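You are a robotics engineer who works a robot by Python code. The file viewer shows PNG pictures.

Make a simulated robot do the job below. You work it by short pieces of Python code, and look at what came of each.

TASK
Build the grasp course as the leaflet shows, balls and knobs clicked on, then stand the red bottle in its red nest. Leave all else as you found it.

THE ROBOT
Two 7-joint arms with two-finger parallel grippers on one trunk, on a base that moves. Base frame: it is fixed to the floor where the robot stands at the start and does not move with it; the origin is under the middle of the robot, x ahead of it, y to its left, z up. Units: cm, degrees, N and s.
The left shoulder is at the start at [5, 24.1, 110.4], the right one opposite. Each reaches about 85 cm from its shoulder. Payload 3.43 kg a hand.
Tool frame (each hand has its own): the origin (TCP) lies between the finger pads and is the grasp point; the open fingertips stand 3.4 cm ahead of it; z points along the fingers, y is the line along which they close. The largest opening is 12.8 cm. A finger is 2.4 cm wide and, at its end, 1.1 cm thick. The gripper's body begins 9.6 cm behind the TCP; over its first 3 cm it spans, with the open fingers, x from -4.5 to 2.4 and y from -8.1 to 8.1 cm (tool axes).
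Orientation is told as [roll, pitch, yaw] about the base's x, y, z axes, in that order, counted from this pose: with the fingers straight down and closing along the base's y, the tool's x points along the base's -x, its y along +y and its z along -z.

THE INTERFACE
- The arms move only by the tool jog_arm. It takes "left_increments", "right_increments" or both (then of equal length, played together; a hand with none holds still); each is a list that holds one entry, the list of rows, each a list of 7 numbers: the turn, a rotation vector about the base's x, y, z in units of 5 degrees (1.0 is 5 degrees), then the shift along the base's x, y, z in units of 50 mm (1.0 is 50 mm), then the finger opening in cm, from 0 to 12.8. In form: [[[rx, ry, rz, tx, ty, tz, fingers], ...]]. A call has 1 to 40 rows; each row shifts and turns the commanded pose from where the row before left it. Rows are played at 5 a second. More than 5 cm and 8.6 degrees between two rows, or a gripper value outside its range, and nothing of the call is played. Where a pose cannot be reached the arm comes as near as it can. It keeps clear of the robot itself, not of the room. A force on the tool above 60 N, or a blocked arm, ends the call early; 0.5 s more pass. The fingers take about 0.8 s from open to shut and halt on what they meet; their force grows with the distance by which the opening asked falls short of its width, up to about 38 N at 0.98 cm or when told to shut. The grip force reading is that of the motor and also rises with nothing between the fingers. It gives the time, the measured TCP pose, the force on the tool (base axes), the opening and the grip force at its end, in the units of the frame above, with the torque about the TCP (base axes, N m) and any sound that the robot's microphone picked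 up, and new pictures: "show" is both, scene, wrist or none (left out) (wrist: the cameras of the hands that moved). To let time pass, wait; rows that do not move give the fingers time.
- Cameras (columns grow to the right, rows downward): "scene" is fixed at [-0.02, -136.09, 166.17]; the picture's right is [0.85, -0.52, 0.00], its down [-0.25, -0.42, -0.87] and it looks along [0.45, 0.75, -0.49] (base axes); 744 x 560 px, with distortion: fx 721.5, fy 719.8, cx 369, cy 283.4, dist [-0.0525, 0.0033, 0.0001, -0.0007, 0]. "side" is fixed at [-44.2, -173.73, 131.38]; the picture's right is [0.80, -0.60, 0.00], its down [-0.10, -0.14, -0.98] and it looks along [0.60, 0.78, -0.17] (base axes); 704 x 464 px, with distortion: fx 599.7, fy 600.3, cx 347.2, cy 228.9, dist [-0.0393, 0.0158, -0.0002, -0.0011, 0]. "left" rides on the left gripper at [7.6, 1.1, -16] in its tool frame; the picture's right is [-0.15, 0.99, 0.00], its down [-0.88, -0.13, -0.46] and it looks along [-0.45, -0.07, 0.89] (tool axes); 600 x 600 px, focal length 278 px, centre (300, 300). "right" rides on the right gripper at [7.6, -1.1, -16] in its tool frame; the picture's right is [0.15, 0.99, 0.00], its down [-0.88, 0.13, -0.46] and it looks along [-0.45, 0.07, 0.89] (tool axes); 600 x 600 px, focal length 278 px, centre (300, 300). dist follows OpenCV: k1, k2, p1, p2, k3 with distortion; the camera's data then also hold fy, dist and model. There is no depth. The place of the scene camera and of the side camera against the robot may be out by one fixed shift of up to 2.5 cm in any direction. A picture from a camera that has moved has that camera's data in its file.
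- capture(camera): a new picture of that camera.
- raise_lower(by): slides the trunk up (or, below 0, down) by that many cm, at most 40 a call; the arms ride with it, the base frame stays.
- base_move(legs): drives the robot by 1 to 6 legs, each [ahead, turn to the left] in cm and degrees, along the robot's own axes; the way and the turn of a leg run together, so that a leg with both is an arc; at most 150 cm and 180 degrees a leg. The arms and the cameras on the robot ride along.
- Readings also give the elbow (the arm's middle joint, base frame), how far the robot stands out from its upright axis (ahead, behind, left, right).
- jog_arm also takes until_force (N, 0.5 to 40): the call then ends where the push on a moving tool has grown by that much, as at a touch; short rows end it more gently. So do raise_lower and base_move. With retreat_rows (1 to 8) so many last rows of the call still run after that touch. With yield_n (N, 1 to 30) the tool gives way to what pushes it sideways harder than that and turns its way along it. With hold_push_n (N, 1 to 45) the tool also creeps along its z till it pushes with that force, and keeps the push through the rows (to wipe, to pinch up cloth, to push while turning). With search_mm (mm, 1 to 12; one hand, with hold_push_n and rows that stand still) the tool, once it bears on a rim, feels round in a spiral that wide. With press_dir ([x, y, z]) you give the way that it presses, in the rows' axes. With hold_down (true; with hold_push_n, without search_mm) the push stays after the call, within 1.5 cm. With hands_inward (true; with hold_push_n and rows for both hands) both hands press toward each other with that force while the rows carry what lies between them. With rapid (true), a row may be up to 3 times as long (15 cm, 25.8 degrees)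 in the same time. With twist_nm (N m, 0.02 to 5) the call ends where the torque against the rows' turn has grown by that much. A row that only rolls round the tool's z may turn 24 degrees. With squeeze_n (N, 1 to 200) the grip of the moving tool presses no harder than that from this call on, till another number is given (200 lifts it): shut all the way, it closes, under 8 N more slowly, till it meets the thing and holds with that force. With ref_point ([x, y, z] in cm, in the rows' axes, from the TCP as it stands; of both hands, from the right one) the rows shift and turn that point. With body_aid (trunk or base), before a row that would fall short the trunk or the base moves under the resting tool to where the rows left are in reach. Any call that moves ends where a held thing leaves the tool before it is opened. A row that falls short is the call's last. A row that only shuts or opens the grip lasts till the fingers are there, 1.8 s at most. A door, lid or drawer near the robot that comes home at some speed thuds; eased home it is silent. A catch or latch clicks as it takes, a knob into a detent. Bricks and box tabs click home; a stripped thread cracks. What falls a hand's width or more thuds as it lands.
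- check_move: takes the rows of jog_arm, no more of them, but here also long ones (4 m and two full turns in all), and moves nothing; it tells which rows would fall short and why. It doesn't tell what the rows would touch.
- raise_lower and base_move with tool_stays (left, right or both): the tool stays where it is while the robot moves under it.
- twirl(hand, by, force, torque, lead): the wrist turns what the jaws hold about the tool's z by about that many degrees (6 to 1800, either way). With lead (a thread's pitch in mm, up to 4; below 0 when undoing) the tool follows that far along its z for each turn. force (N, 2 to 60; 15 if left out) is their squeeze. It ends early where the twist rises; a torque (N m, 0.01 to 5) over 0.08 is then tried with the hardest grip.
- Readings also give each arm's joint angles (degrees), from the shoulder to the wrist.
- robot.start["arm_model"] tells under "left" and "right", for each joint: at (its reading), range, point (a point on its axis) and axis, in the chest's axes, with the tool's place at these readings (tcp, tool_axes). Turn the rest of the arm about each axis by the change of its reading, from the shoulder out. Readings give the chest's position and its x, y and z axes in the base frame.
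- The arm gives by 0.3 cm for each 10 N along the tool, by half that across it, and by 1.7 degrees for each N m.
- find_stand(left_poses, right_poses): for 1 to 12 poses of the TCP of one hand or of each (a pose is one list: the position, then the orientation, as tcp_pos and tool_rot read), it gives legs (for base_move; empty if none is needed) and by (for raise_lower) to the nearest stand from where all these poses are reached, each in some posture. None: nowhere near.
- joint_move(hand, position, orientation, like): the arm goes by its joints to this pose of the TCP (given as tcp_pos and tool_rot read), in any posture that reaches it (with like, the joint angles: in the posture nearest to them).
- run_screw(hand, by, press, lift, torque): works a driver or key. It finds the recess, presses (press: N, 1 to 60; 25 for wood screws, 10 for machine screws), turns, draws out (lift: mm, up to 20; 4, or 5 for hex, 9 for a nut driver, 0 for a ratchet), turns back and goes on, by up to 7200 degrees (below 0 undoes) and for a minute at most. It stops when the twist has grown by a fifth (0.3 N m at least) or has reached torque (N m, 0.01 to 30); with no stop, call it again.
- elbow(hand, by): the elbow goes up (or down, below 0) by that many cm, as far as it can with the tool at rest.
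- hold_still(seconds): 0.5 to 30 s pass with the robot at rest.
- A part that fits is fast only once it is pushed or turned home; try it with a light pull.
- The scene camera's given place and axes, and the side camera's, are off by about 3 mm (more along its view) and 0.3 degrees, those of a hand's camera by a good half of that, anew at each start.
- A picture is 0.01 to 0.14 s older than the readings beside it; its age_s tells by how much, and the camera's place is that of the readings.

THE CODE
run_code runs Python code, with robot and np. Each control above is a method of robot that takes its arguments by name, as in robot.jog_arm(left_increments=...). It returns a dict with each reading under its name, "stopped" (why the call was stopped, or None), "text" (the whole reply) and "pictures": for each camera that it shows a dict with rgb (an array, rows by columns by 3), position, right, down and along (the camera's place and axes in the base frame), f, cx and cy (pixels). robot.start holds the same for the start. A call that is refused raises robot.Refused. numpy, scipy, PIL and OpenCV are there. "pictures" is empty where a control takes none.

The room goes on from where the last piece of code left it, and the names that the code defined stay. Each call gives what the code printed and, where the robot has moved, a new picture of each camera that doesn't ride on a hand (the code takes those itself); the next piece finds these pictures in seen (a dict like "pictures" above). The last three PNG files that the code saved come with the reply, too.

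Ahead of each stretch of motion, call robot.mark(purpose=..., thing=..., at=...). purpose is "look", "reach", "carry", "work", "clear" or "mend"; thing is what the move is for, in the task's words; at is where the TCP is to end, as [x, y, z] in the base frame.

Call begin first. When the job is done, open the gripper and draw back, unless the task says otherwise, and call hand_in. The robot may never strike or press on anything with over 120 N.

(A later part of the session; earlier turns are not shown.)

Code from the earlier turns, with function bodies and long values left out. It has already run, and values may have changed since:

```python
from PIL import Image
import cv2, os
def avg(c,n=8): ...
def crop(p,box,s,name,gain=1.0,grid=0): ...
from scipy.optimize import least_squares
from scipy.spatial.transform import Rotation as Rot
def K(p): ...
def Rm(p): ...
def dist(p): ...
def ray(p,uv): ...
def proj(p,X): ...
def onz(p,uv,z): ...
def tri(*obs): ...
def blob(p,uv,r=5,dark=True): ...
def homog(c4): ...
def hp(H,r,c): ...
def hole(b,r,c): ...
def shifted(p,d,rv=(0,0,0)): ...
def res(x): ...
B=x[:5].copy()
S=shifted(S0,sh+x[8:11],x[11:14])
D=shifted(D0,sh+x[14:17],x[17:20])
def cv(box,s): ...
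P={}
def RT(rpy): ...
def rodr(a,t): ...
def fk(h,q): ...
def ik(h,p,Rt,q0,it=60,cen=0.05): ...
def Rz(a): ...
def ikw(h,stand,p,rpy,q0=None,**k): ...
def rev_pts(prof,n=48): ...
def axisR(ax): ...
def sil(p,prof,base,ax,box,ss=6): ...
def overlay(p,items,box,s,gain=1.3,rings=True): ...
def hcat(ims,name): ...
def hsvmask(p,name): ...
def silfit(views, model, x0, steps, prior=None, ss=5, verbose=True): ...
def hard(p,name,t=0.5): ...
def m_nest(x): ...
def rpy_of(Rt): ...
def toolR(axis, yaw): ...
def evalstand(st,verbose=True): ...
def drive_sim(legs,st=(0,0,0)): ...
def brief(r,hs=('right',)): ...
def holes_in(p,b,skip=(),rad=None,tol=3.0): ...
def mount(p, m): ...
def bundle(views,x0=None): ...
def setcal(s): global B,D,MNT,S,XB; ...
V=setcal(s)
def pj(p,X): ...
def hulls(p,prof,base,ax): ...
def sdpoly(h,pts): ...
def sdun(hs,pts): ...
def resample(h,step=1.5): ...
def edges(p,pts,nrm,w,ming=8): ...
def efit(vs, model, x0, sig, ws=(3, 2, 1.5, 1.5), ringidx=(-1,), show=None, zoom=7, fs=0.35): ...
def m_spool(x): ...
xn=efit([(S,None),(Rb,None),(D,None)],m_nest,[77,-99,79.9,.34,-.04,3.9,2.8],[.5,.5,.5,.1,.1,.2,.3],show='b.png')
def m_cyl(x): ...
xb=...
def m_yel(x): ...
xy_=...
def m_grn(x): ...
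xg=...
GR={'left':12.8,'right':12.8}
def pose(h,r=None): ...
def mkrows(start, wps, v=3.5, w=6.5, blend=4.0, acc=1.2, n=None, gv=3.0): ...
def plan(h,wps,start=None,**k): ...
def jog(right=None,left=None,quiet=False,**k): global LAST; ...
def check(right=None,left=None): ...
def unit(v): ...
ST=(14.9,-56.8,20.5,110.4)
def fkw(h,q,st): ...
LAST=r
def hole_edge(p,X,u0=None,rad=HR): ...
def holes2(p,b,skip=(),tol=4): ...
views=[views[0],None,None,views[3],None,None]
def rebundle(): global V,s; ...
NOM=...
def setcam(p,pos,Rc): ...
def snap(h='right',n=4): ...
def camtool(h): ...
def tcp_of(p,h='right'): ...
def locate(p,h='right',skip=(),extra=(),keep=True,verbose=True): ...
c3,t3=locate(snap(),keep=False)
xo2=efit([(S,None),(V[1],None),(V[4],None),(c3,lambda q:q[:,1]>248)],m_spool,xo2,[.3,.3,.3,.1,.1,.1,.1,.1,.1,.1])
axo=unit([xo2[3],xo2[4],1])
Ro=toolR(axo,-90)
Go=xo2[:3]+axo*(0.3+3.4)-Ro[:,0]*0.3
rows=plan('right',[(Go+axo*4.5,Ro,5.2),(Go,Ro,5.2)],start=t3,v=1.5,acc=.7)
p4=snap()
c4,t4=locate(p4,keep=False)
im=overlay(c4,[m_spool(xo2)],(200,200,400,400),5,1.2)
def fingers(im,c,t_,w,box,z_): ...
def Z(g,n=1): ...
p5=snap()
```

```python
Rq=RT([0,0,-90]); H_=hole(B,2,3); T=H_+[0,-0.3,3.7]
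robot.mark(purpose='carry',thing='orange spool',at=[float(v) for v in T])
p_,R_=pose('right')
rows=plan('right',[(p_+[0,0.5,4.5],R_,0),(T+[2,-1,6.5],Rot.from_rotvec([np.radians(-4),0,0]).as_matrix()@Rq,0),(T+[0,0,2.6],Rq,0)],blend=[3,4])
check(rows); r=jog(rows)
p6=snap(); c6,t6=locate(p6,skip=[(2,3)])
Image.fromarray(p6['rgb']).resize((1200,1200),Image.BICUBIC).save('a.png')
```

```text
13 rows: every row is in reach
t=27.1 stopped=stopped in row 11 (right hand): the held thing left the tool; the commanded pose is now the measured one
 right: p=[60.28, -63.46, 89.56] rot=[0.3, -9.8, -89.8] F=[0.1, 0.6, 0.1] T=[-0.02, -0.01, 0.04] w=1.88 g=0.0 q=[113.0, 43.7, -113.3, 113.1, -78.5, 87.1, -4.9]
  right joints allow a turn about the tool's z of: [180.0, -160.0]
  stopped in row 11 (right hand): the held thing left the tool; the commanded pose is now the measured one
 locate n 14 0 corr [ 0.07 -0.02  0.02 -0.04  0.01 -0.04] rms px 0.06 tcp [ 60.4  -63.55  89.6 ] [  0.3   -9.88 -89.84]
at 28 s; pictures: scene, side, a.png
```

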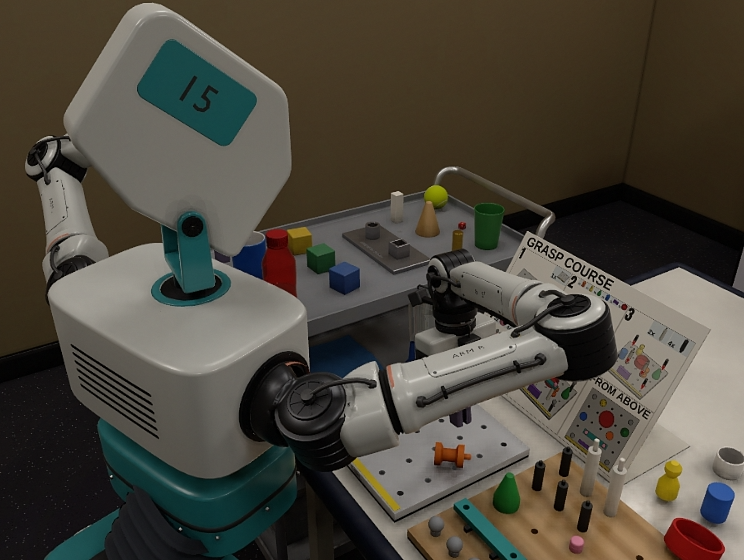

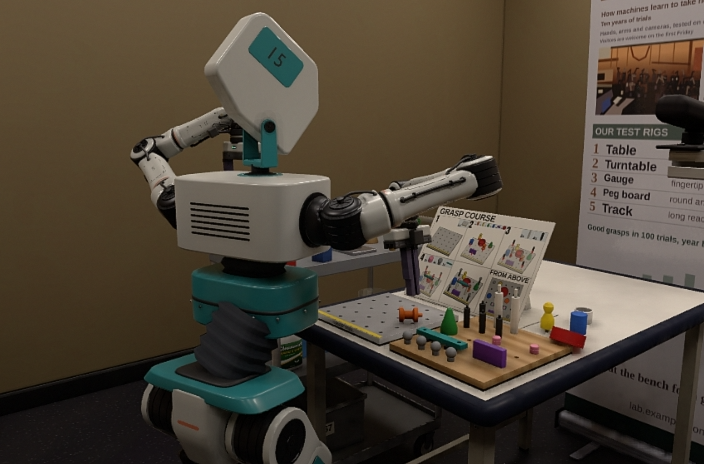

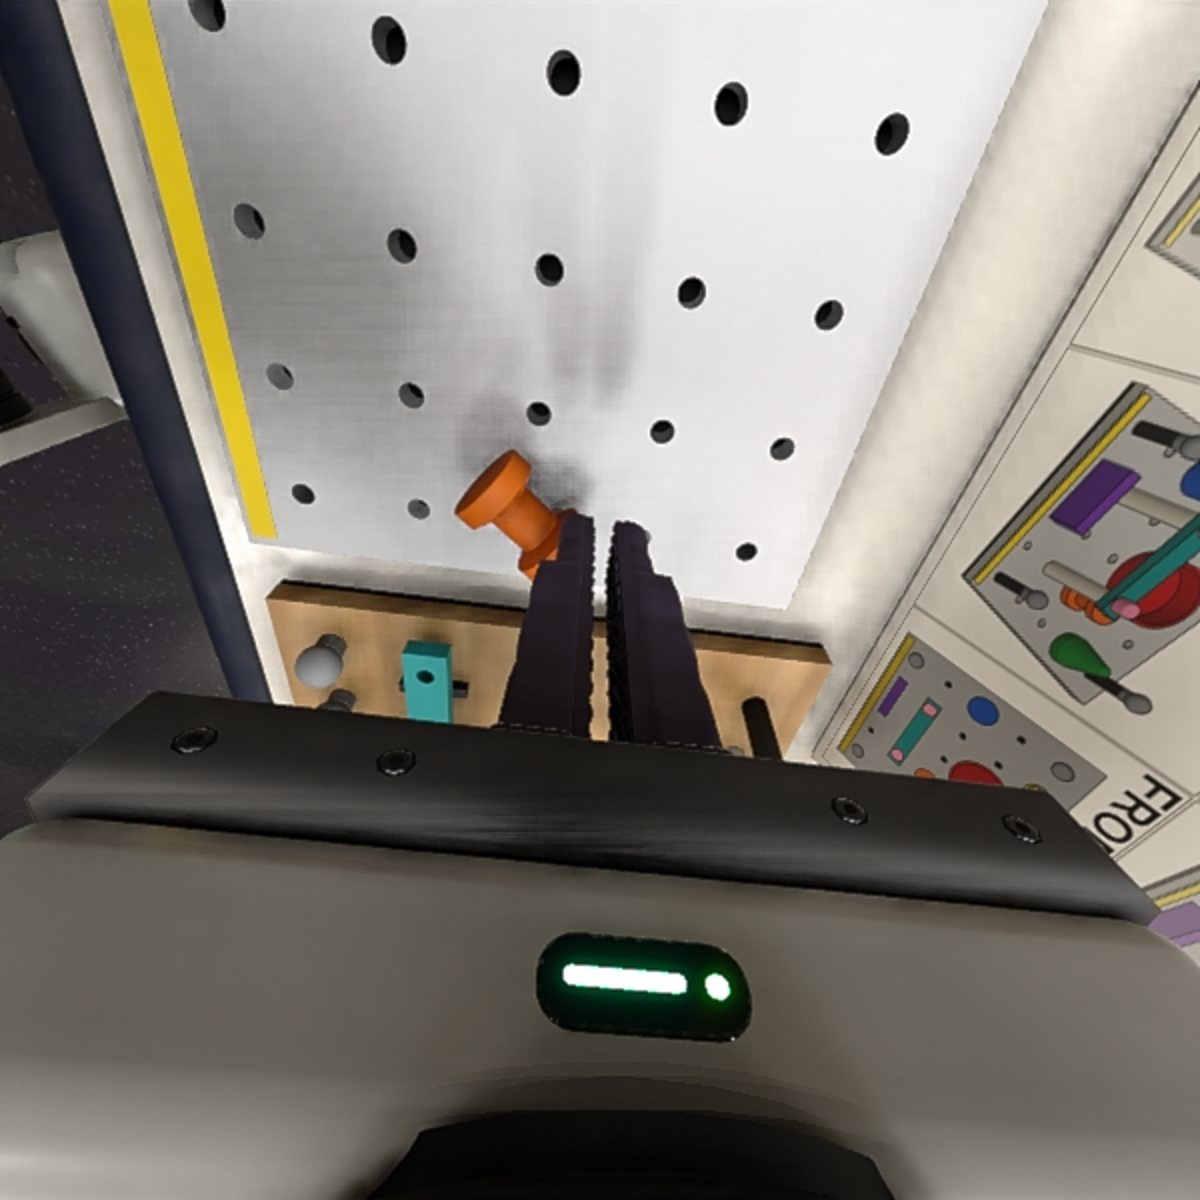

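```python
print(np.array(rows).round(2)); print(r['text'])
S1=avg('scene',6); D1=avg('side',6)
def like(p,ref):
    q=dict(ref); q['rgb']=p['rgb']; q.pop('_f',None); return q
S1=like(S1,S); D1=like(D1,D)
crop(S1,(420,400,490,480),10,'a.png',1.4,10); crop(D1,(385,270,440,330),12,'b.png',1.4,10); crop(p6,(210,200,370,380),6,'c.png',1.4,10)
```

```text
[[ 0.    0.    0.    0.    0.01  0.11  0.  ]
 [ 0.02  0.    0.   -0.    0.04  0.33  0.  ]
 [ 0.37  0.01  0.   -0.1   0.09  0.39  0.  ]
 [ 1.06  0.03  0.   -0.28  0.16  0.19  0.  ]
 [ 1.26  0.04  0.   -0.33  0.18  0.1   0.  ]
 [ 1.26  0.04  0.   -0.33  0.18  0.1   0.  ]
 [ 1.26  0.04  0.   -0.33  0.18  0.1   0.  ]
 [ 1.26  0.04  0.   -0.33  0.18  0.1   0.  ]
 [ 1.26  0.04  0.   -0.33  0.18  0.1   0.  ]
 [ 1.11  0.03  0.   -0.32  0.17 -0.05  0.  ]
 [ 0.71  0.01  0.   -0.26  0.13 -0.26  0.  ]
 [ 0.34  0.    0.   -0.15  0.08 -0.25  0.  ]
 [ 0.1   0.    0.   -0.05  0.02 -0.1   0.  ]]
clock: 27.1
left_tcp_pos: [33.87, -21.89, 111.14]
left_tool_rot: [-0.3, 0.1, 5.2]
left_contact_force: [-0.1, 0.0, -0.4]
left_torque: [-0.01, -0.04, 0.03]
left_gripper_width: 12.79
left_finger_force: 0.1
left_joint angles: [128.9, 60.6, -83.9, 118.0, -51.4, 114.0, -128.3]
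left_elbow: [14.35, -3.25, 121.2]
right_tcp_pos: [60.28, -63.46, 89.56]
right_tool_rot: [0.3, -9.8, -89.8]
right_contact_force: [0.1, 0.6, 0.1]
right_torque: [-0.02, -0.01, 0.04]
right_gripper_width: 1.88
right_finger_force: 0.0
right_joint angles: [113.0, 43.7, -113.3, 113.1, -78.5, 87.1, -4.9]
right_elbow: [55.96, -88.72, 118.87]
right joints allow a turn about the tool's z of: [180.0, -160.0]
trunk travel left (down, up): [-27.6, 12.5]
robot x, y, heading: [14.93, -56.83, 20.5]
stands out: [47.9, 28.0, 56.4, 51.0]
chest position: [14.89, -56.69, 110.41]
chest axes: [[0.9366, 0.3505, 0.0001], [-0.3505, 0.9366, 0.0002], [0.0, -0.0002, 1.0]]
stopped in row 11 (right hand): the held thing left the tool; the commanded pose is now the measured one
at 28 s; pictures: a.png, b.png, c.png
```

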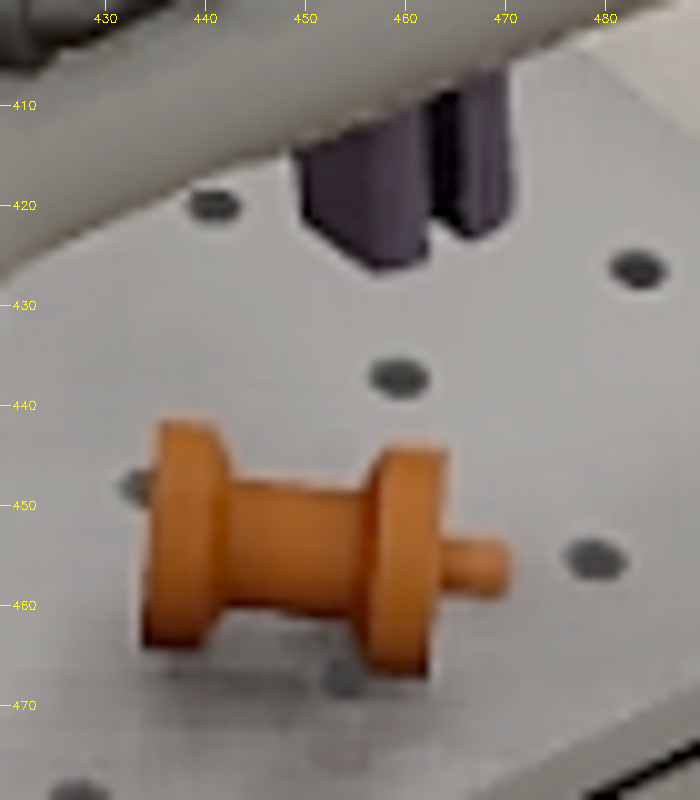

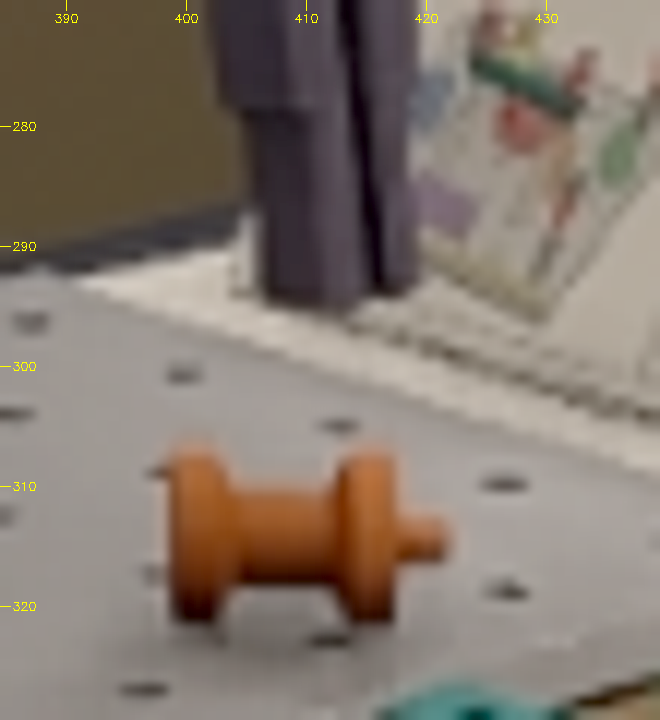

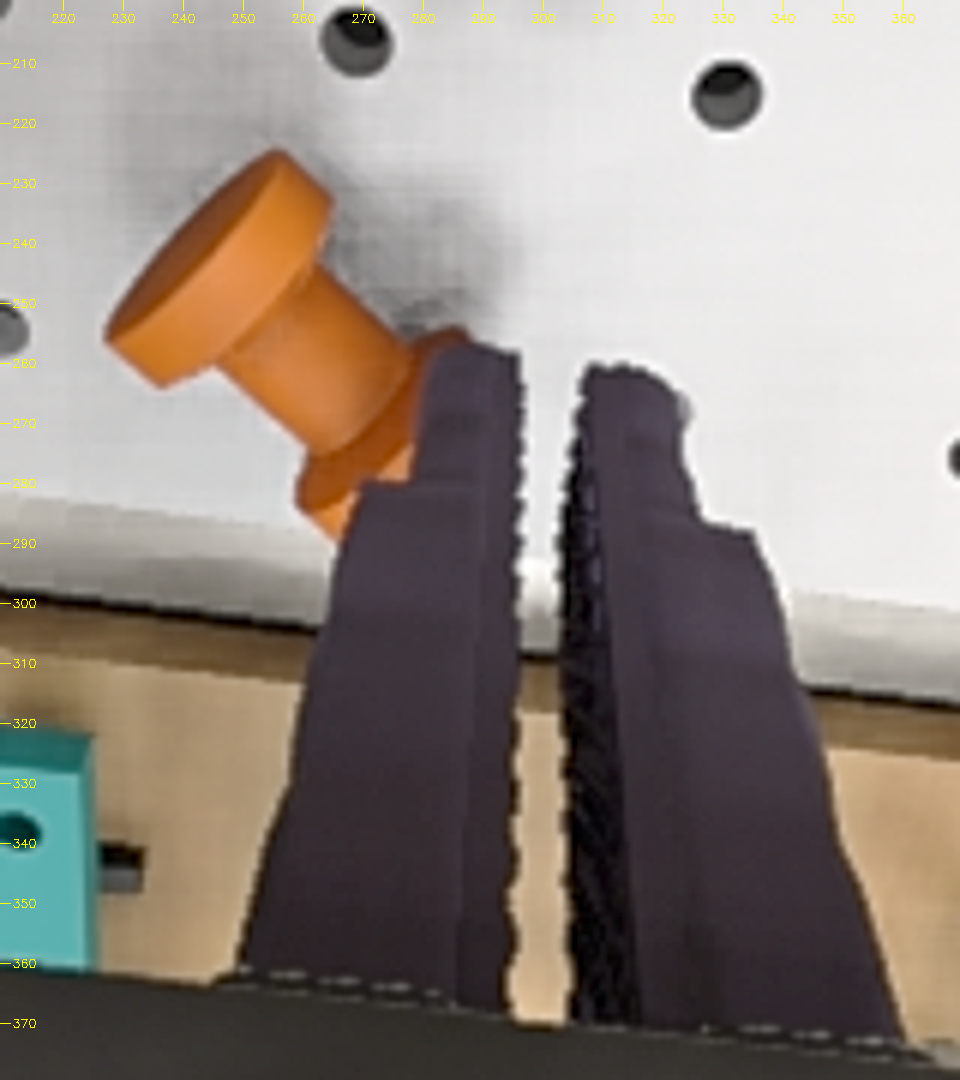

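```python
SP=xo2[5:].copy()
def azel(az,el): return np.array([np.cos(np.radians(el))*np.cos(np.radians(az)),np.cos(np.radians(el))*np.sin(np.radians(az)),np.sin(np.radians(el))])
def m_spool_l(x): return m_spool(np.r_[0,0,0,0,0,SP])[0],x[:3],azel(x[3]*57.3,x[4]*57.3)
b0,_=tri((S1,(462.5,455.5)),(D1,(417,314))); t0,_=tri((S1,(434.5,453)),(D1,(398.5,314))); print(b0,t0)
xl=efit([(S1,None),(D1,None),(c6,lambda q:(q[:,0]<278)&(q[:,1]<278))],m_spool_l,[*b0,np.arctan2(t0[1]-b0[1],t0[0]-b0[0]),0],[.5,.5,.5,.2,.2],show='a.png')
print(np.degrees(xl[3:]))
c1=robot.capture(camera='scene'); print(c1)if False else print(np.abs(c1['pictures']['scene']['rgb'].astype(float)-S1['rgb'])[430:475,425:480].mean(), c1['pictures']['scene']['age_s'], c1.get('clock'))
```

```text
[ 58.84 -67.29  82.04] [ 55.25 -64.29  81.97]
 fit [59.018, -67.261, 81.834, 2.442, -0.003] sd [0.014, 0.019, 0.025, 0.006, 0.007] n 247 med 0.14
[139.93  -0.15]
0.592996632996633 0.09 None
at 28 s; pictures: a.png
```

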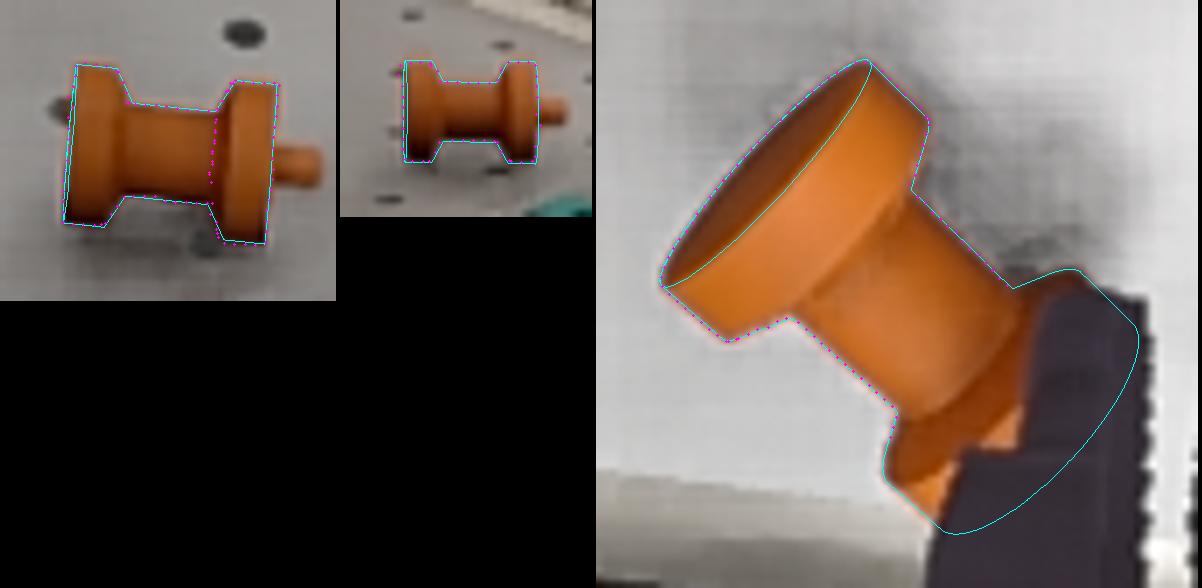

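```python
axl=azel(np.degrees(xl[3]),0); yawl=np.degrees(xl[3])-180
al=45
Rg=RT([0,-al,yawl]); print(Rg[:,2],Rg[:,0])
Cp=xl[:3]+axl*4.27; Cp[2]=B[2]+1.88
Gg=Cp-Rg[:,2]*2.35
GR['right']=0.7
Ri=RT([0,90-al,yawl]); Hh=hole(B,2,3); Ti=Hh+[0,0,4.27]-Ri[:,2]*2.35
w1=[(Gg-Rg[:,2]*5.5+[0,0,.5],RT([0,-al+6,yawl-5]),5.6),(Gg,Rg,5.6)]
rows=plan('right',w1,start=t6,blend=3,v=3); check(rows)
check(plan('right',w1+[(Gg+[0,0,3],Rg,None),(Ti+[0,0,3],Ri,None),(Ti,Ri,None)],start=t6,blend=.1,w=8))
for p_,R_ in ((Gg,Rg),(Ti,Ri)):
    q1,e_,mg,pts=ikw('right',ST,p_,rpy_of(R_),np.array(LAST['right_joint angles'])); print(p_,q1.round(0),e_,mg,pts[3],pts[5])
```

```text
[ 0.54 -0.46 -0.71] [-0.54  0.46 -0.71]
13 rows: every row is in reach
25 rows: every row is in reach
[ 54.48 -63.44  83.45] [ 110.    8. -129.  128.  -99.   95.   -3.] 1.8306815978110696e-14 15.742358224752195 [ 56.65 -69.94 119.72] [ 41.7  -52.71 100.13]
[ 58.59 -62.73  85.84] [ 76.  61. -85.  95. -52.  82. -92.] 3.0481477437925e-14 32.989431137844534 [ 52.4  -96.49 106.4 ] [ 71.36 -73.47 102.53]
at 28 s; pictures: scene, side
```

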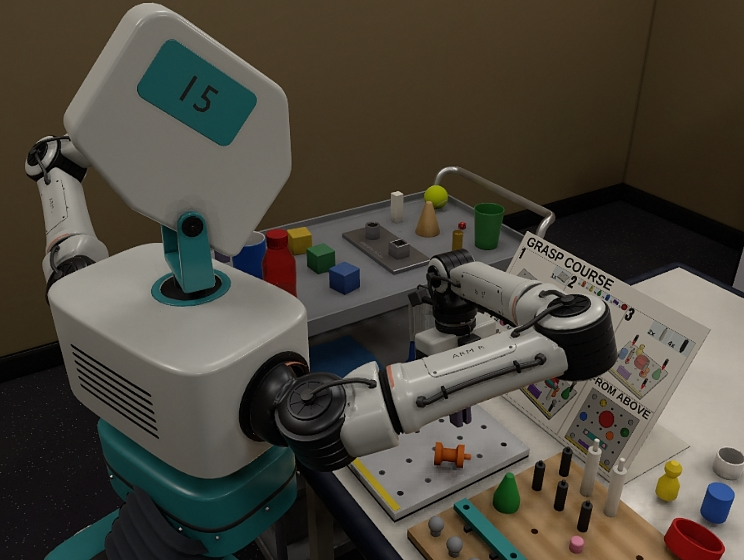

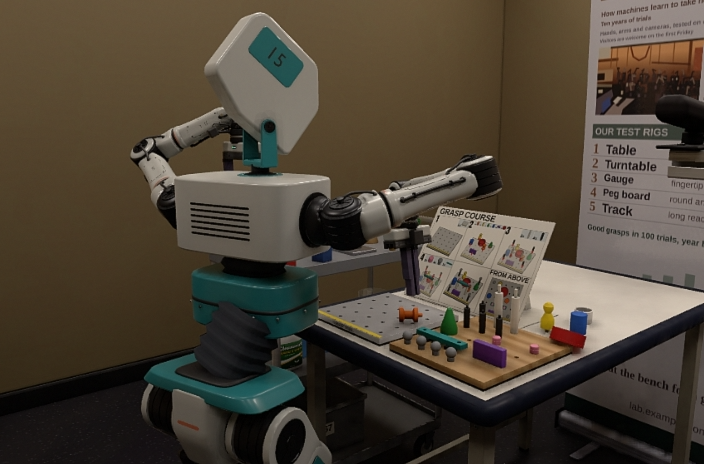

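```python
robot.mark(purpose='mend',thing='orange spool',at=[float(v) for v in Gg])
rows=plan('right',[w1[0],(Gg-Rg[:,2]*1.2,Rg,5.6)],start=t6,blend=3,v=3)
r=jog(rows)
p7=snap(); c7,t7=locate(p7,skip=[(2,4),(2,3)])
xl2=efit([(S1,None),(D1,None),(c6,lambda q:(q[:,0]<278)&(q[:,1]<278)),(c7,None)],m_spool_l,xl,[.2,.2,.2,.05,.05])
box=(200,150,400,380); im=overlay(c7,[m_spool_l(xl2)],box,5,1.2); fingers(im,c7,t7,5.6,box,5); Image.fromarray(im).save('a.png')
print(Gg-Rg[:,2]*1.2)
```

```text
t=30.6 stopped=None
 right: p=[53.91, -62.66, 84.34] rot=[0.1, -44.8, -40.2] F=[0.5, -0.3, -0.4] T=[0.03, 0.0, -0.02] w=5.59 g=0.1 q=[108.4, 9.0, -125.6, 128.4, -98.1, 98.2, -3.2]
  right joints allow a turn about the tool's z of: [180.0, -170.0]
 locate n 9 0 corr [-0.08 -0.07 -0.01 -0.06 -0.   -0.03] rms px 0.12 tcp [ 53.82 -62.84  84.35] [ -0.04 -44.83 -40.15]
 fit [59.016, -67.263, 81.856, 2.446, -0.008] sd [0.01, 0.012, 0.014, 0.003, 0.004] n 424 med 0.16
[ 53.83 -62.9   84.3 ]
at 31 s; pictures: scene, side, a.png
```

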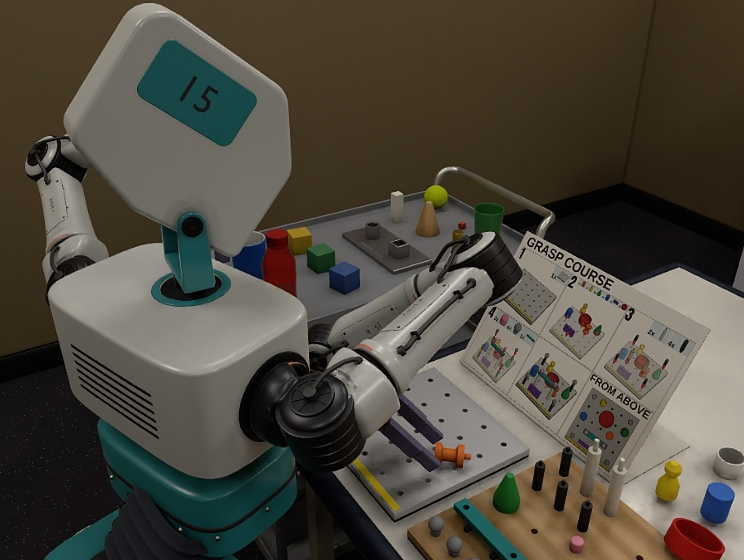

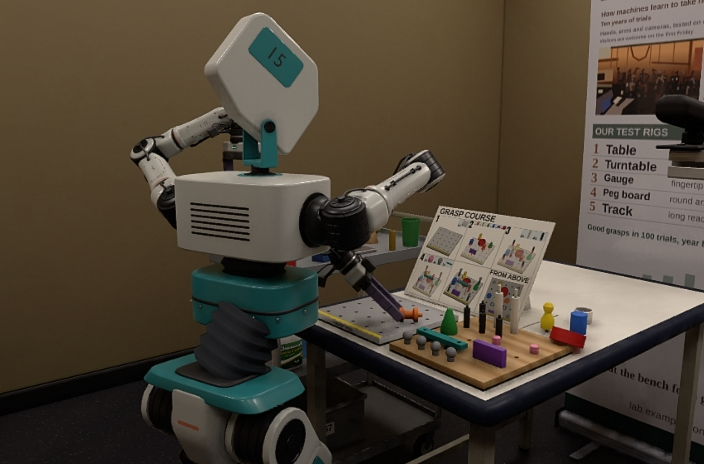

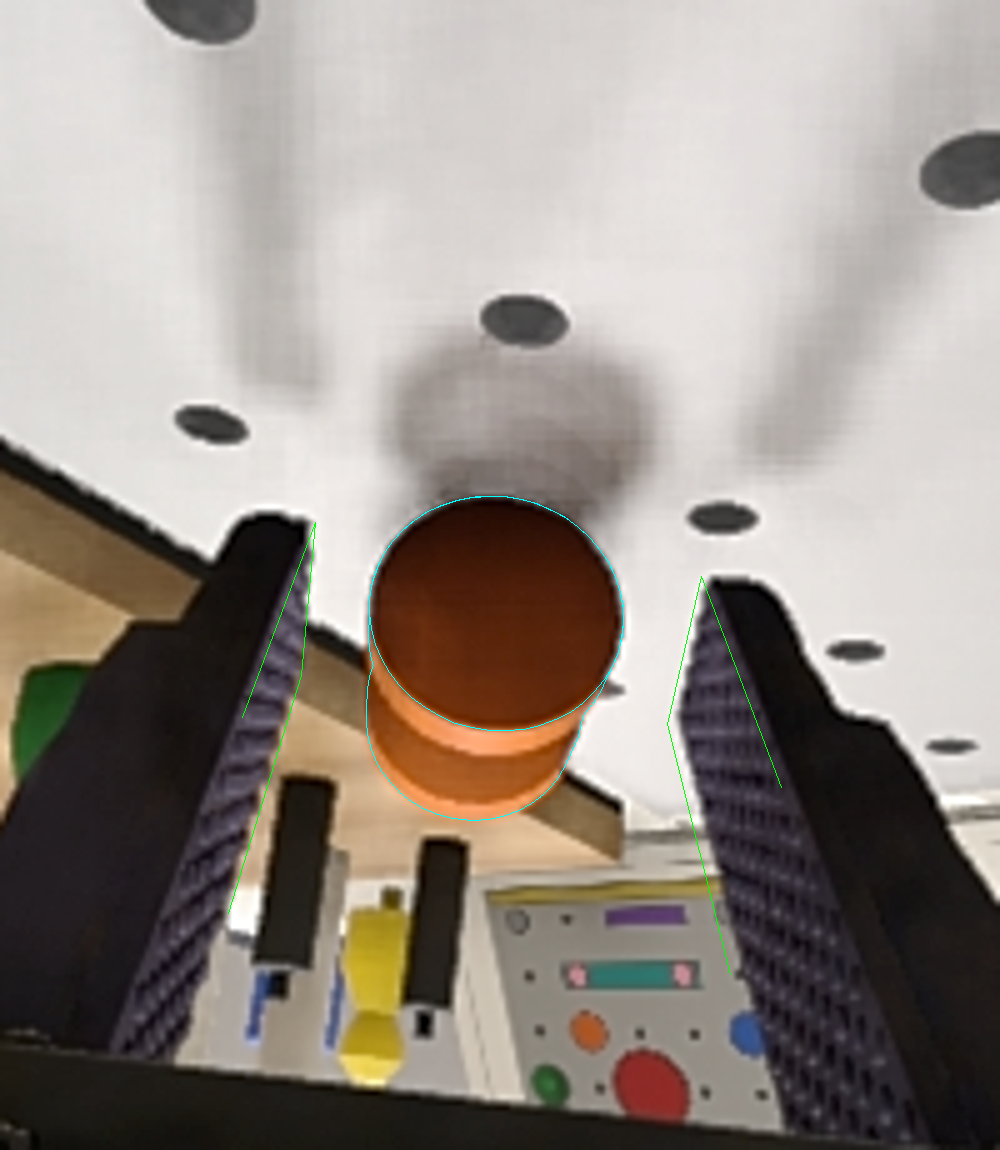

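```python
rows=plan('right',[(Gg,Rg,5.0)],start=t7,v=1,acc=.6)
r=jog(rows+Z(5.0,1)+Z(0,2),squeeze_n=200)
p8=snap()
def incam(p,h='right'):
    c,Rc=camtool(h); q=setcam(p,c,Rc); return q
crop(p8,(220,210,380,370),5,'a.png',1.4)
if r['right_gripper_width']>3.2:
    p_,R_=pose('right'); r=jog(plan('right',[(p_+[0,0,2.5],R_,0)],v=1.5,acc=.8))
    p9=snap(); crop(p9,(220,210,380,370),5,'b.png',1.4)
```

```text
t=32.3 stopped=None
 right: p=[54.45, -63.32, 83.32] rot=[0.1, -45.3, -39.8] F=[0.5, 0.5, 0.6] T=[-0.01, 0.01, -0.03] w=3.64 g=38.3 q=[107.5, 9.6, -127.8, 128.5, -100.8, 97.5, -3.3]
  right joints allow a turn about the tool's z of: [180.0, -170.0]
t=33.5 stopped=None
 right: p=[54.51, -63.41, 85.85] rot=[0.1, -45.3, -39.8] F=[0.1, 0.9, 0.3] T=[0.0, 0.0, -0.01] w=3.64 g=37.9 q=[110.9, 11.3, -124.8, 130.0, -97.5, 98.8, -5.3]
  right joints allow a turn about the tool's z of: [180.0, -160.0]
at 34 s; pictures: scene, side, a.png, b.png
```

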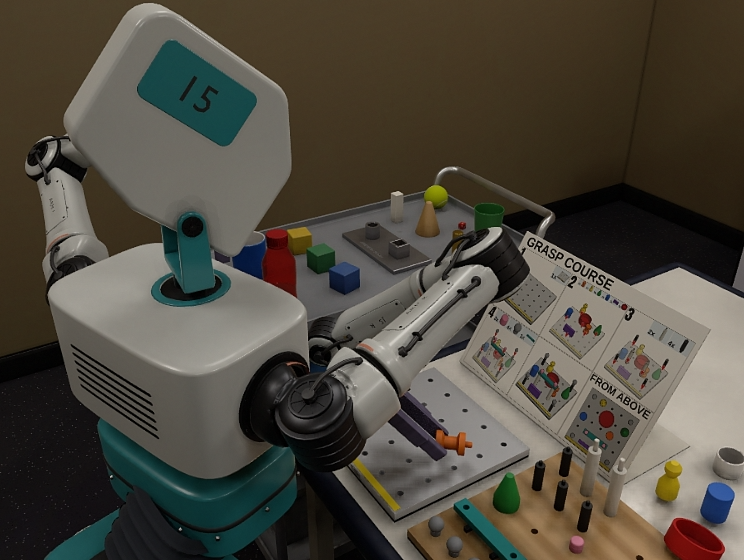

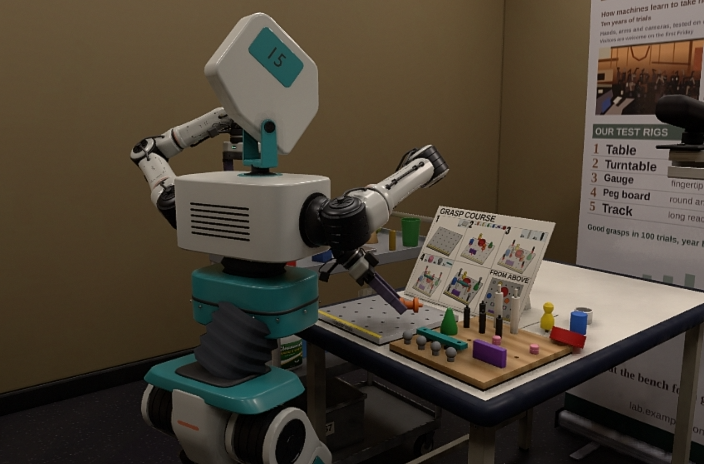

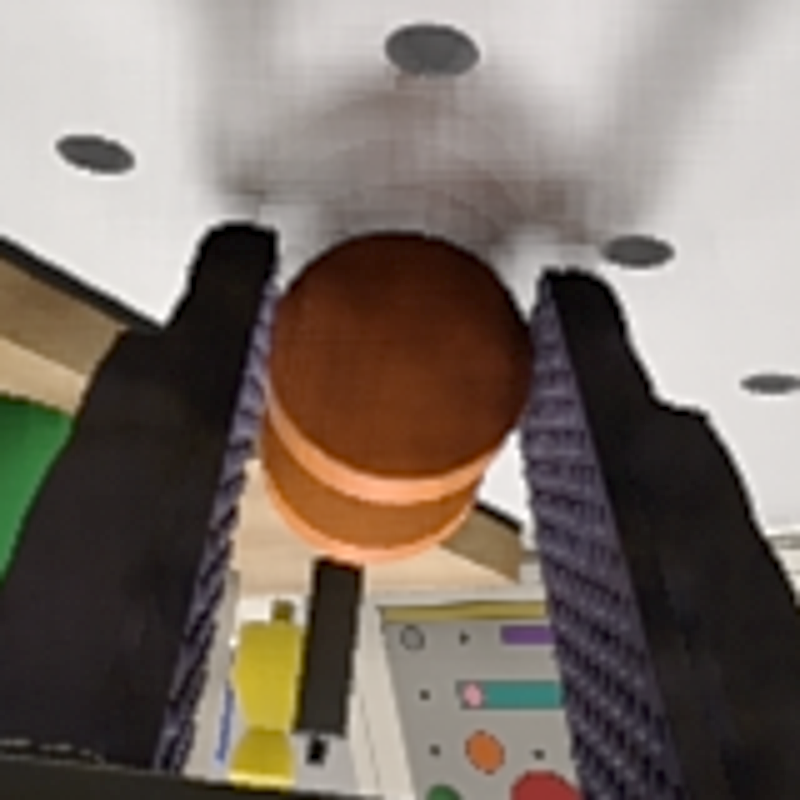

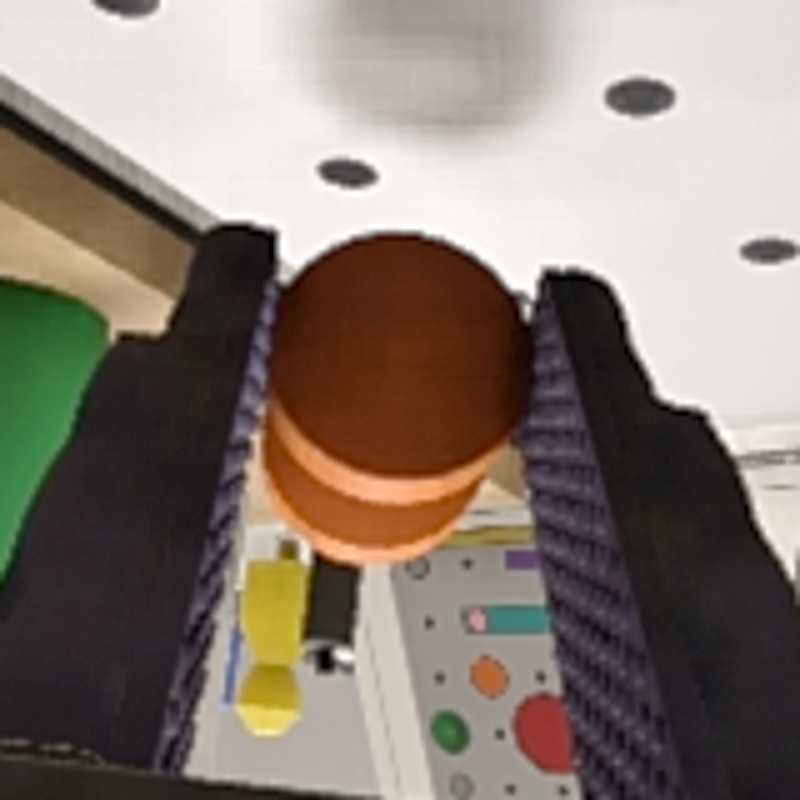

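```python
robot.mark(purpose='carry',thing='orange spool',at=[float(v) for v in Ti])
Rm_=RT([0,0,yawl]); Cm=(Cp+Hh)/2; Cm[2]=B[2]+7.3
rows=plan('right',[(Cm-Rm_[:,2]*2.35,Rm_,0),(Ti+[0,0,2.4],Ri,0)],blend=6,v=3,w=6)
r=jog(rows)
p10=snap(); c10,t10=locate(p10,skip=[(2,3)])
S2=like(avg('scene',4),S); D2=like(avg('side',4),D)
def m_sp5(x): return m_spool(np.r_[x[:5],SP])
xs=efit([(c10,None),(D2,None)],m_sp5,[*(Hh+[0,0,2.4]),0,0],[.3,.3,.3,.05,.05],show='b.png')
print(Hh)
Image.fromarray(p10['rgb']).resize((1000,1000),Image.BICUBIC).save('a.png')
```

```text
t=37.6 stopped=None
 right: p=[58.54, -62.94, 88.42] rot=[0.0, 45.3, -40.2] F=[-0.7, -0.3, -0.4] T=[-0.03, 0.0, 0.03] w=3.64 g=38.0 q=[93.8, 61.3, -106.2, 95.7, -42.9, 77.5, -96.0]
  right joints allow a turn about the tool's z of: [280.0, -80.0]
 locate n 15 0 corr [ 0.08 -0.02 -0.1  -0.09 -0.12  0.02] rms px 0.05 tcp [ 58.65 -62.94  88.22] [ -0.01  45.14 -40.21]
 fit [57.468, -61.936, 82.209, 0.003, 0.005] sd [0.014, 0.015, 0.032, 0.004, 0.004] n 234 med 0.15
[ 57.32 -61.66  79.91]
at 38 s; pictures: scene, side, b.png, a.png
```

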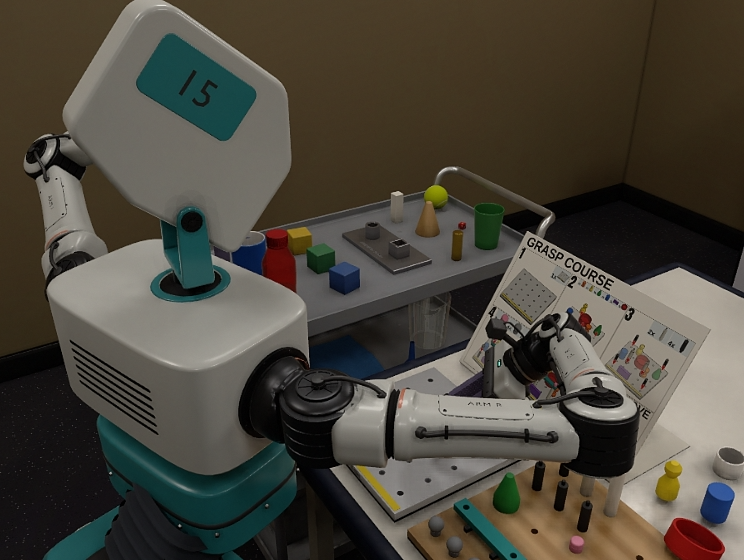

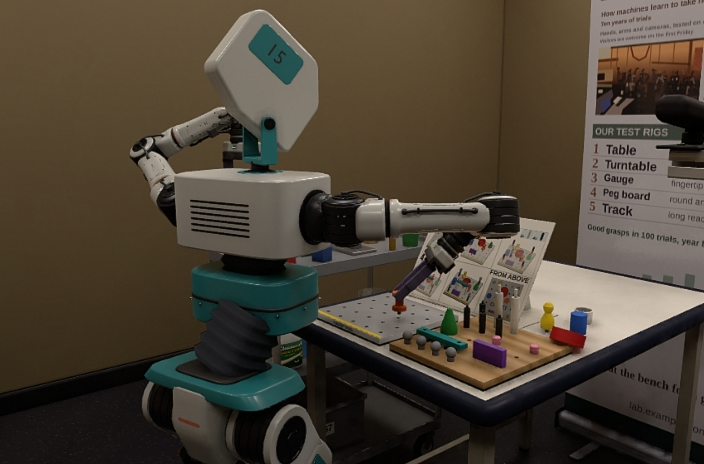

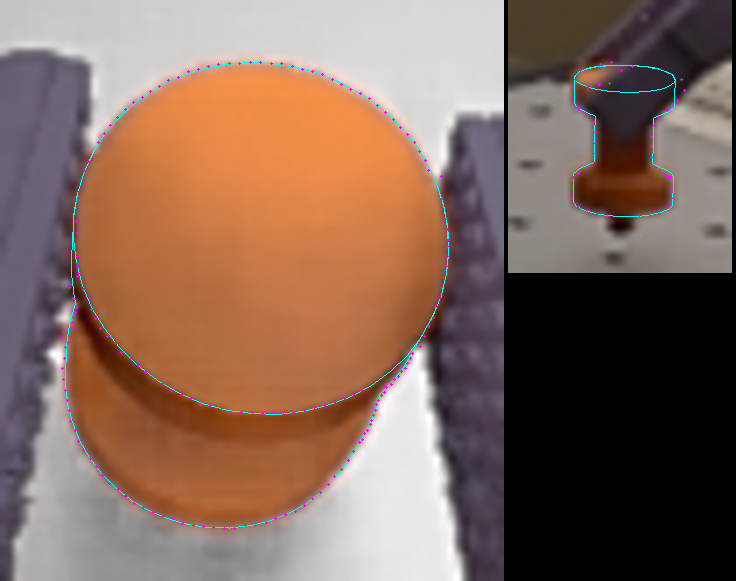

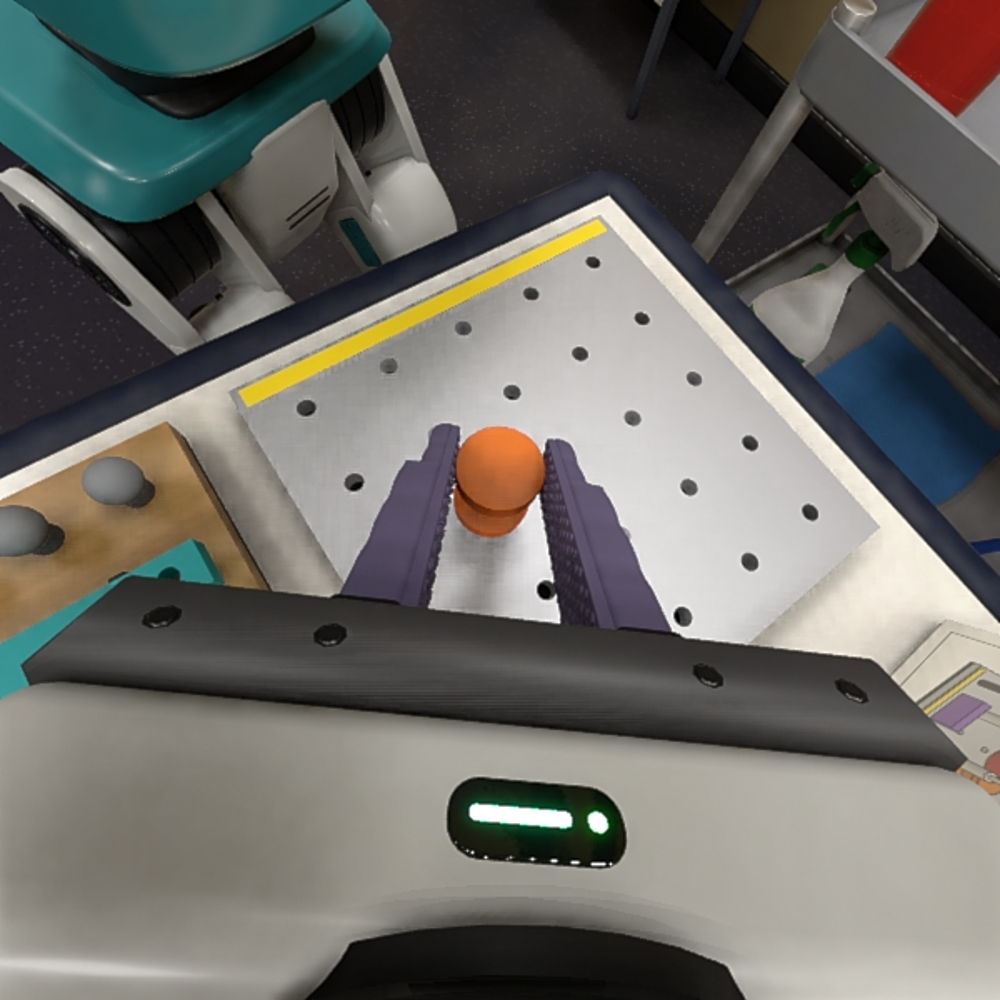

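```python
def lower(dxy,drop,first=0.6,extra=0.25,f=5,step=0.45,h='right',rv=None,**k):
    g=GR[h]; rv=np.zeros(3) if rv is None else np.array(rv)
    rows=[[*(rv/10),dxy[0]/10,dxy[1]/10,-first/10,g] for _ in range(2)]
    rest=drop+extra-first; n=int(np.ceil(rest/step))
    rows+=[[0,0,0,0,0,-rest/n/5,g] for _ in range(n)]
    rows=[[float(v) for v in q] for q in rows]
    z0=pose(h)[0][2]
    r=jog(**{h:rows},until_force=f,**k); print(' dropped',round(z0-pose(h)[0][2],2),'of',round(drop,2))
    return r
d_=Hh-xs[:3]
r=lower(d_[:2],-d_[2])
p11=snap(); c11,t11=locate(p11,skip=[(2,3)],keep=False); D3=like(avg('side',4),D)
xs=efit([(c11,None),(D3,None)],m_sp5,[*Hh,0,0],[.3,.3,.3,.05,.05],show='b.png'); print(Hh)
```

```text
t=39.8 stopped=stopped in row 7 (right hand): the force on the tool changed by as much as was asked; the commanded pose now lies on the row's line, as far along as the tool got
 right: p=[58.45, -62.66, 86.03] rot=[0.0, 45.3, -40.2] F=[-0.3, -1.5, -0.1] T=[0.0, -0.01, -0.01] w=3.64 g=38.0 q=[90.9, 60.4, -106.4, 94.9, -43.9, 75.3, -97.6]
  right joints allow a turn about the tool's z of: [280.0, -80.0]
  stopped in row 7 (right hand): the force on the tool changed by as much as was asked; the commanded pose now lies on the row's line, as far along as the tool got
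 dropped 2.39 of 2.3
 locate n 16 0 corr [ 0.02 -0.04 -0.13  0.01  0.01  0.03] rms px 0.06 tcp [ 58.49 -62.63  85.95] [ -0.04  45.28 -40.26]
 fit [57.306, -61.621, 79.936, 0.003, 0.005] sd [0.014, 0.016, 0.032, 0.004, 0.004] n 236 med 0.14
[ 57.32 -61.66  79.91]
at 40 s; pictures: scene, side, b.png
```

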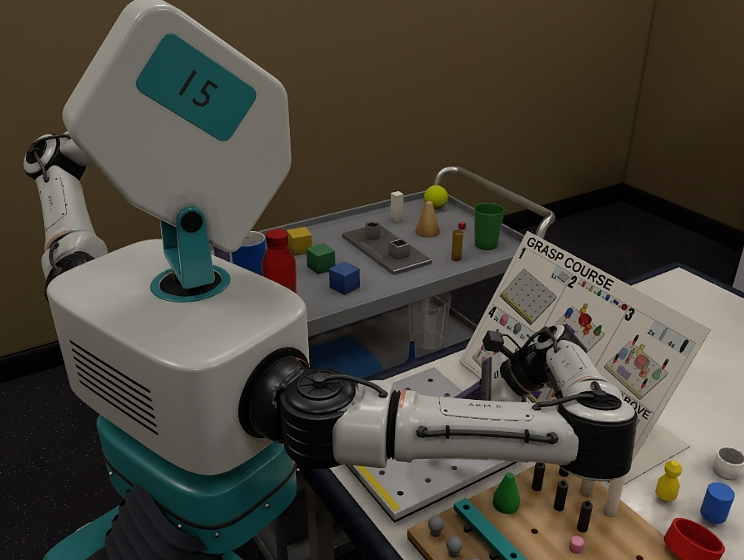

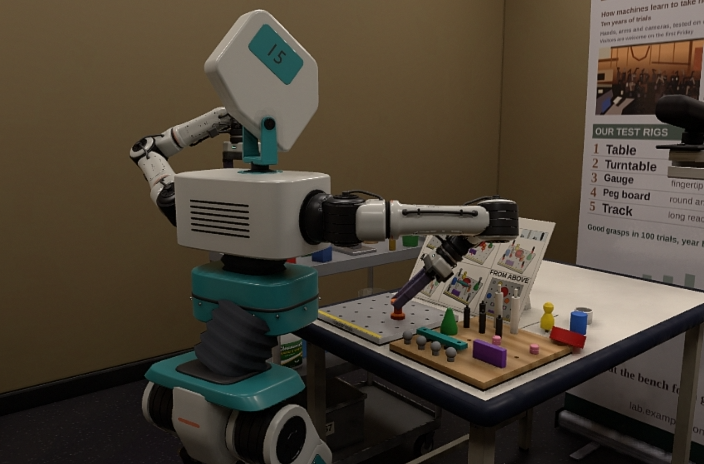

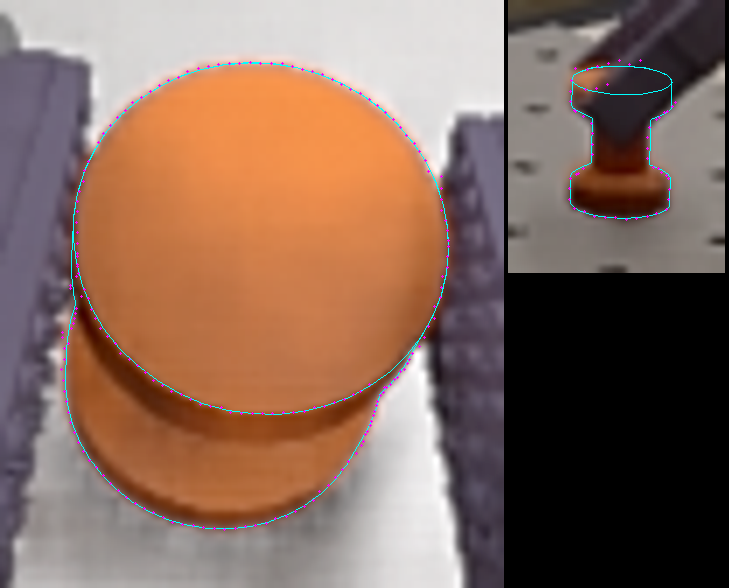

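```python
def boxpts(x0,x1,y0,y1,z0,z1,st):
    ax_=[np.linspace(a_,b_,max(2,int(np.ceil((b_-a_)/st))+1)) for a_,b_ in ((x0,x1),(y0,y1),(z0,z1))]
    G=np.stack(np.meshgrid(*ax_,indexing='ij'),-1); m=np.ones(G.shape[:3],bool); m[1:-1,1:-1,1:-1]=False; return G[m]
BODY=np.vstack([boxpts(-4.5,2.4,-8.1,8.1,-12.6,-9.6,.9),boxpts(-4.5,4.2,-8.1,8.1,-16,-12.6,1.2),boxpts(-4.5,4.5,-4.5,4.5,-27,-16,1.5),boxpts(4.5,10.3,-3.6,2.0,-19.5,-14.2,1.2)])
def grip_pts(w):
    f=np.vstack([boxpts(-1.2,1.2,0,1.1,-.5,3.4,.5),boxpts(-1.4,1.4,0,1.8,-4,-.5,.6),boxpts(-1.4,1.4,0,2.2,-9.6,-4,.8)])+[0,w/2,0]
    return np.vstack([f,f*[1,-1,1]])
def sd_cyl(x,y,r,z0,z1):
    def f(P_):
        a_=np.hypot(P_[:,0]-x,P_[:,1]-y)-r; b_=np.maximum(P_[:,2]-z1,z0-P_[:,2])
        return np.hypot(np.maximum(a_,0),np.maximum(b_,0))+np.minimum(np.maximum(a_,b_),0)
    return f
def sd_box(c,hs,Rb_=np.eye(3)):
    def f(P_):
        q=np.abs((P_-c)@Rb_)-hs; return np.linalg.norm(np.maximum(q,0),axis=1)+np.minimum(q.max(1),0)
    return f
def sd_rev(x,y,z,prof):
    fs=[]
    for (z0,r0),(z1,r1) in zip(prof[:-1],prof[1:]):
        n=1 if abs(r1-r0)<.15 else 3
        for i in range(n): fs.append(sd_cyl(x,y,max(r0+(r1-r0)*i/n,r0+(r1-r0)*(i+1)/n),z+z0+(z1-z0)*i/n,z+z0+(z1-z0)*(i+1)/n))
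    return lambda P_: np.min([f(P_) for f in fs],0)
ZB=B[2]
PY=m_yel(xy_)[0]; PG=m_grn(xg)[0]; PO=m_spool(xo2)[0]; PB=m_cyl(xb)[0]; PN=m_nest(xn)[0]
lean=np.degrees(np.arctan2(93.2-78.5,104.6-78.1))
OBS={'table':sd_box([97,-71,76],[60,37,2]),'board':sd_box([B[0],B[1],ZB-1],[13.6,13.5,1]),'tray':sd_box([59.6,-87.8,79],[16.2,14.1,1]),
 'leaflet':sd_box([85.9,-62.5,91.3],[.3,21.3,15.3],Rot.from_euler('y',lean,degrees=True).as_matrix()),
 'yellow':sd_rev(83.75,-89.1,79.15,PY),'blue':sd_cyl(86.5,-96.1,1.95,78,84.15),'nest':sd_box([77.4,-99,80.95],[3.9,3.9,1.45],Rot.from_euler('y',23,degrees=True).as_matrix()),
 'green':sd_rev(59.5,-77.7,80,PG),'orange':sd_cyl(*Hh[:2],1.87,ZB,ZB+4.8),'cup':sd_cyl(97.9,-90.7,2.7,78,82),
 'purple':sd_box([52.9,-95.8,82],[.7,4.0,2]),'bar':sd_box([52.6,-81.8,81],[1.2,7,1.1]),
 'bottle':sd_cyl(49,-19.6,3.3,85,106),'cart':sd_box([80,-1,60],[39,23.5,27.7])}
for i,k in enumerate(['bp1_top','bp2_top','bp3_top','bp4_top']): OBS[k[:3]]=sd_cyl(P[k][0]-.05,P[k][1]+.07,.75,80,85.7)
for k in ['wp1_top','wp2_top']: OBS[k[:3]]=sd_cyl(P[k][0]-.05,P[k][1]+.07,.95,80,91.1)
for k in ['ball1','ball2','ball3','ball4']: OBS[k]=sd_cyl(P[k][0],P[k][1]+.07,1.15,80,83.1)
OBS['pink1']=sd_cyl(*P['pink1_top'][:2],1.0,80,82); OBS['pink2']=sd_cyl(*P['pink2'][:2],1.0,80,82)
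def clear(rows,start,held=None,ignore=(),w0=None,wmin=0,thr=1.5):
    p_,R_=np.array(start[0],float),start[1].copy(); g0=GR['right'] if w0 is None else w0; best={}
    for i,q in enumerate(rows):
        for k in range(3):
            p_=p_+np.array(q[3:6])*5/3; R_=Rot.from_rotvec(np.radians(np.array(q[:3])*5/3)).as_matrix()@R_
            w_=max(wmin,g0+(q[6]-g0)*(k+1)/3)
            for nm,pts in (('fing',grip_pts(w_)),('body',BODY),('held',held)):
                if pts is None: continue
                W=pts@R_.T+p_
                for o,f in OBS.items():
                    if o in ignore: continue
                    d_=f(W).min()
                    if d_<best.get((o,nm),(thr,))[0]: best[(o,nm)]=(round(float(d_),2),i)
        g0=q[6]
    print(' clearances',sorted(((v,k) for k,v in best.items())))
    return best
def pre(rows0,rows): return rows0+rows
Gy=np.array([83.75,-89.12,79.15+3.7]); Ry=RT([0,0,-90])
GR['right']=5.6
p_,R_=t11
rowsA=Z(5.6,1)
rowsB=plan('right',[(p_-R_[:,2]*4+[0,0,1],R_,5.6),([73,-78,98.5],RT([0,12,-75]),5.6),(Gy+[0,0,13.5],Ry,5.6),(Gy+[0,0,3],Ry,5.6)],start=t11,blend=[3,6,5])
GR['right']=0
clear(rowsA+rowsB+plan('right',[(Gy,Ry,5.6)],start=(Gy+[0,0,3],Ry))[:0],t11,w0=5.6,thr=3); check(rowsA+rowsB)
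clear([[0,0,0,0,0,-.6,5.6]],(Gy+[0,0,3],Ry),w0=5.6,thr=3.5);
```

```text
clearances [((0.92, 2), ('orange', 'fing')), ((1.12, 18), ('leaflet', 'body')), ((1.28, 20), ('yellow', 'fing')), ((1.79, 15), ('leaflet', 'fing')), ((2.79, 0), ('board', 'fing'))]
21 rows: every row is in reach
 clearances [((1.12, 0), ('leaflet', 'body')), ((1.12, 0), ('yellow', 'fing')), ((1.45, 0), ('table', 'fing')), ((2.94, 0), ('wp2', 'body'))]
at 40 s; pictures: scene, side
```

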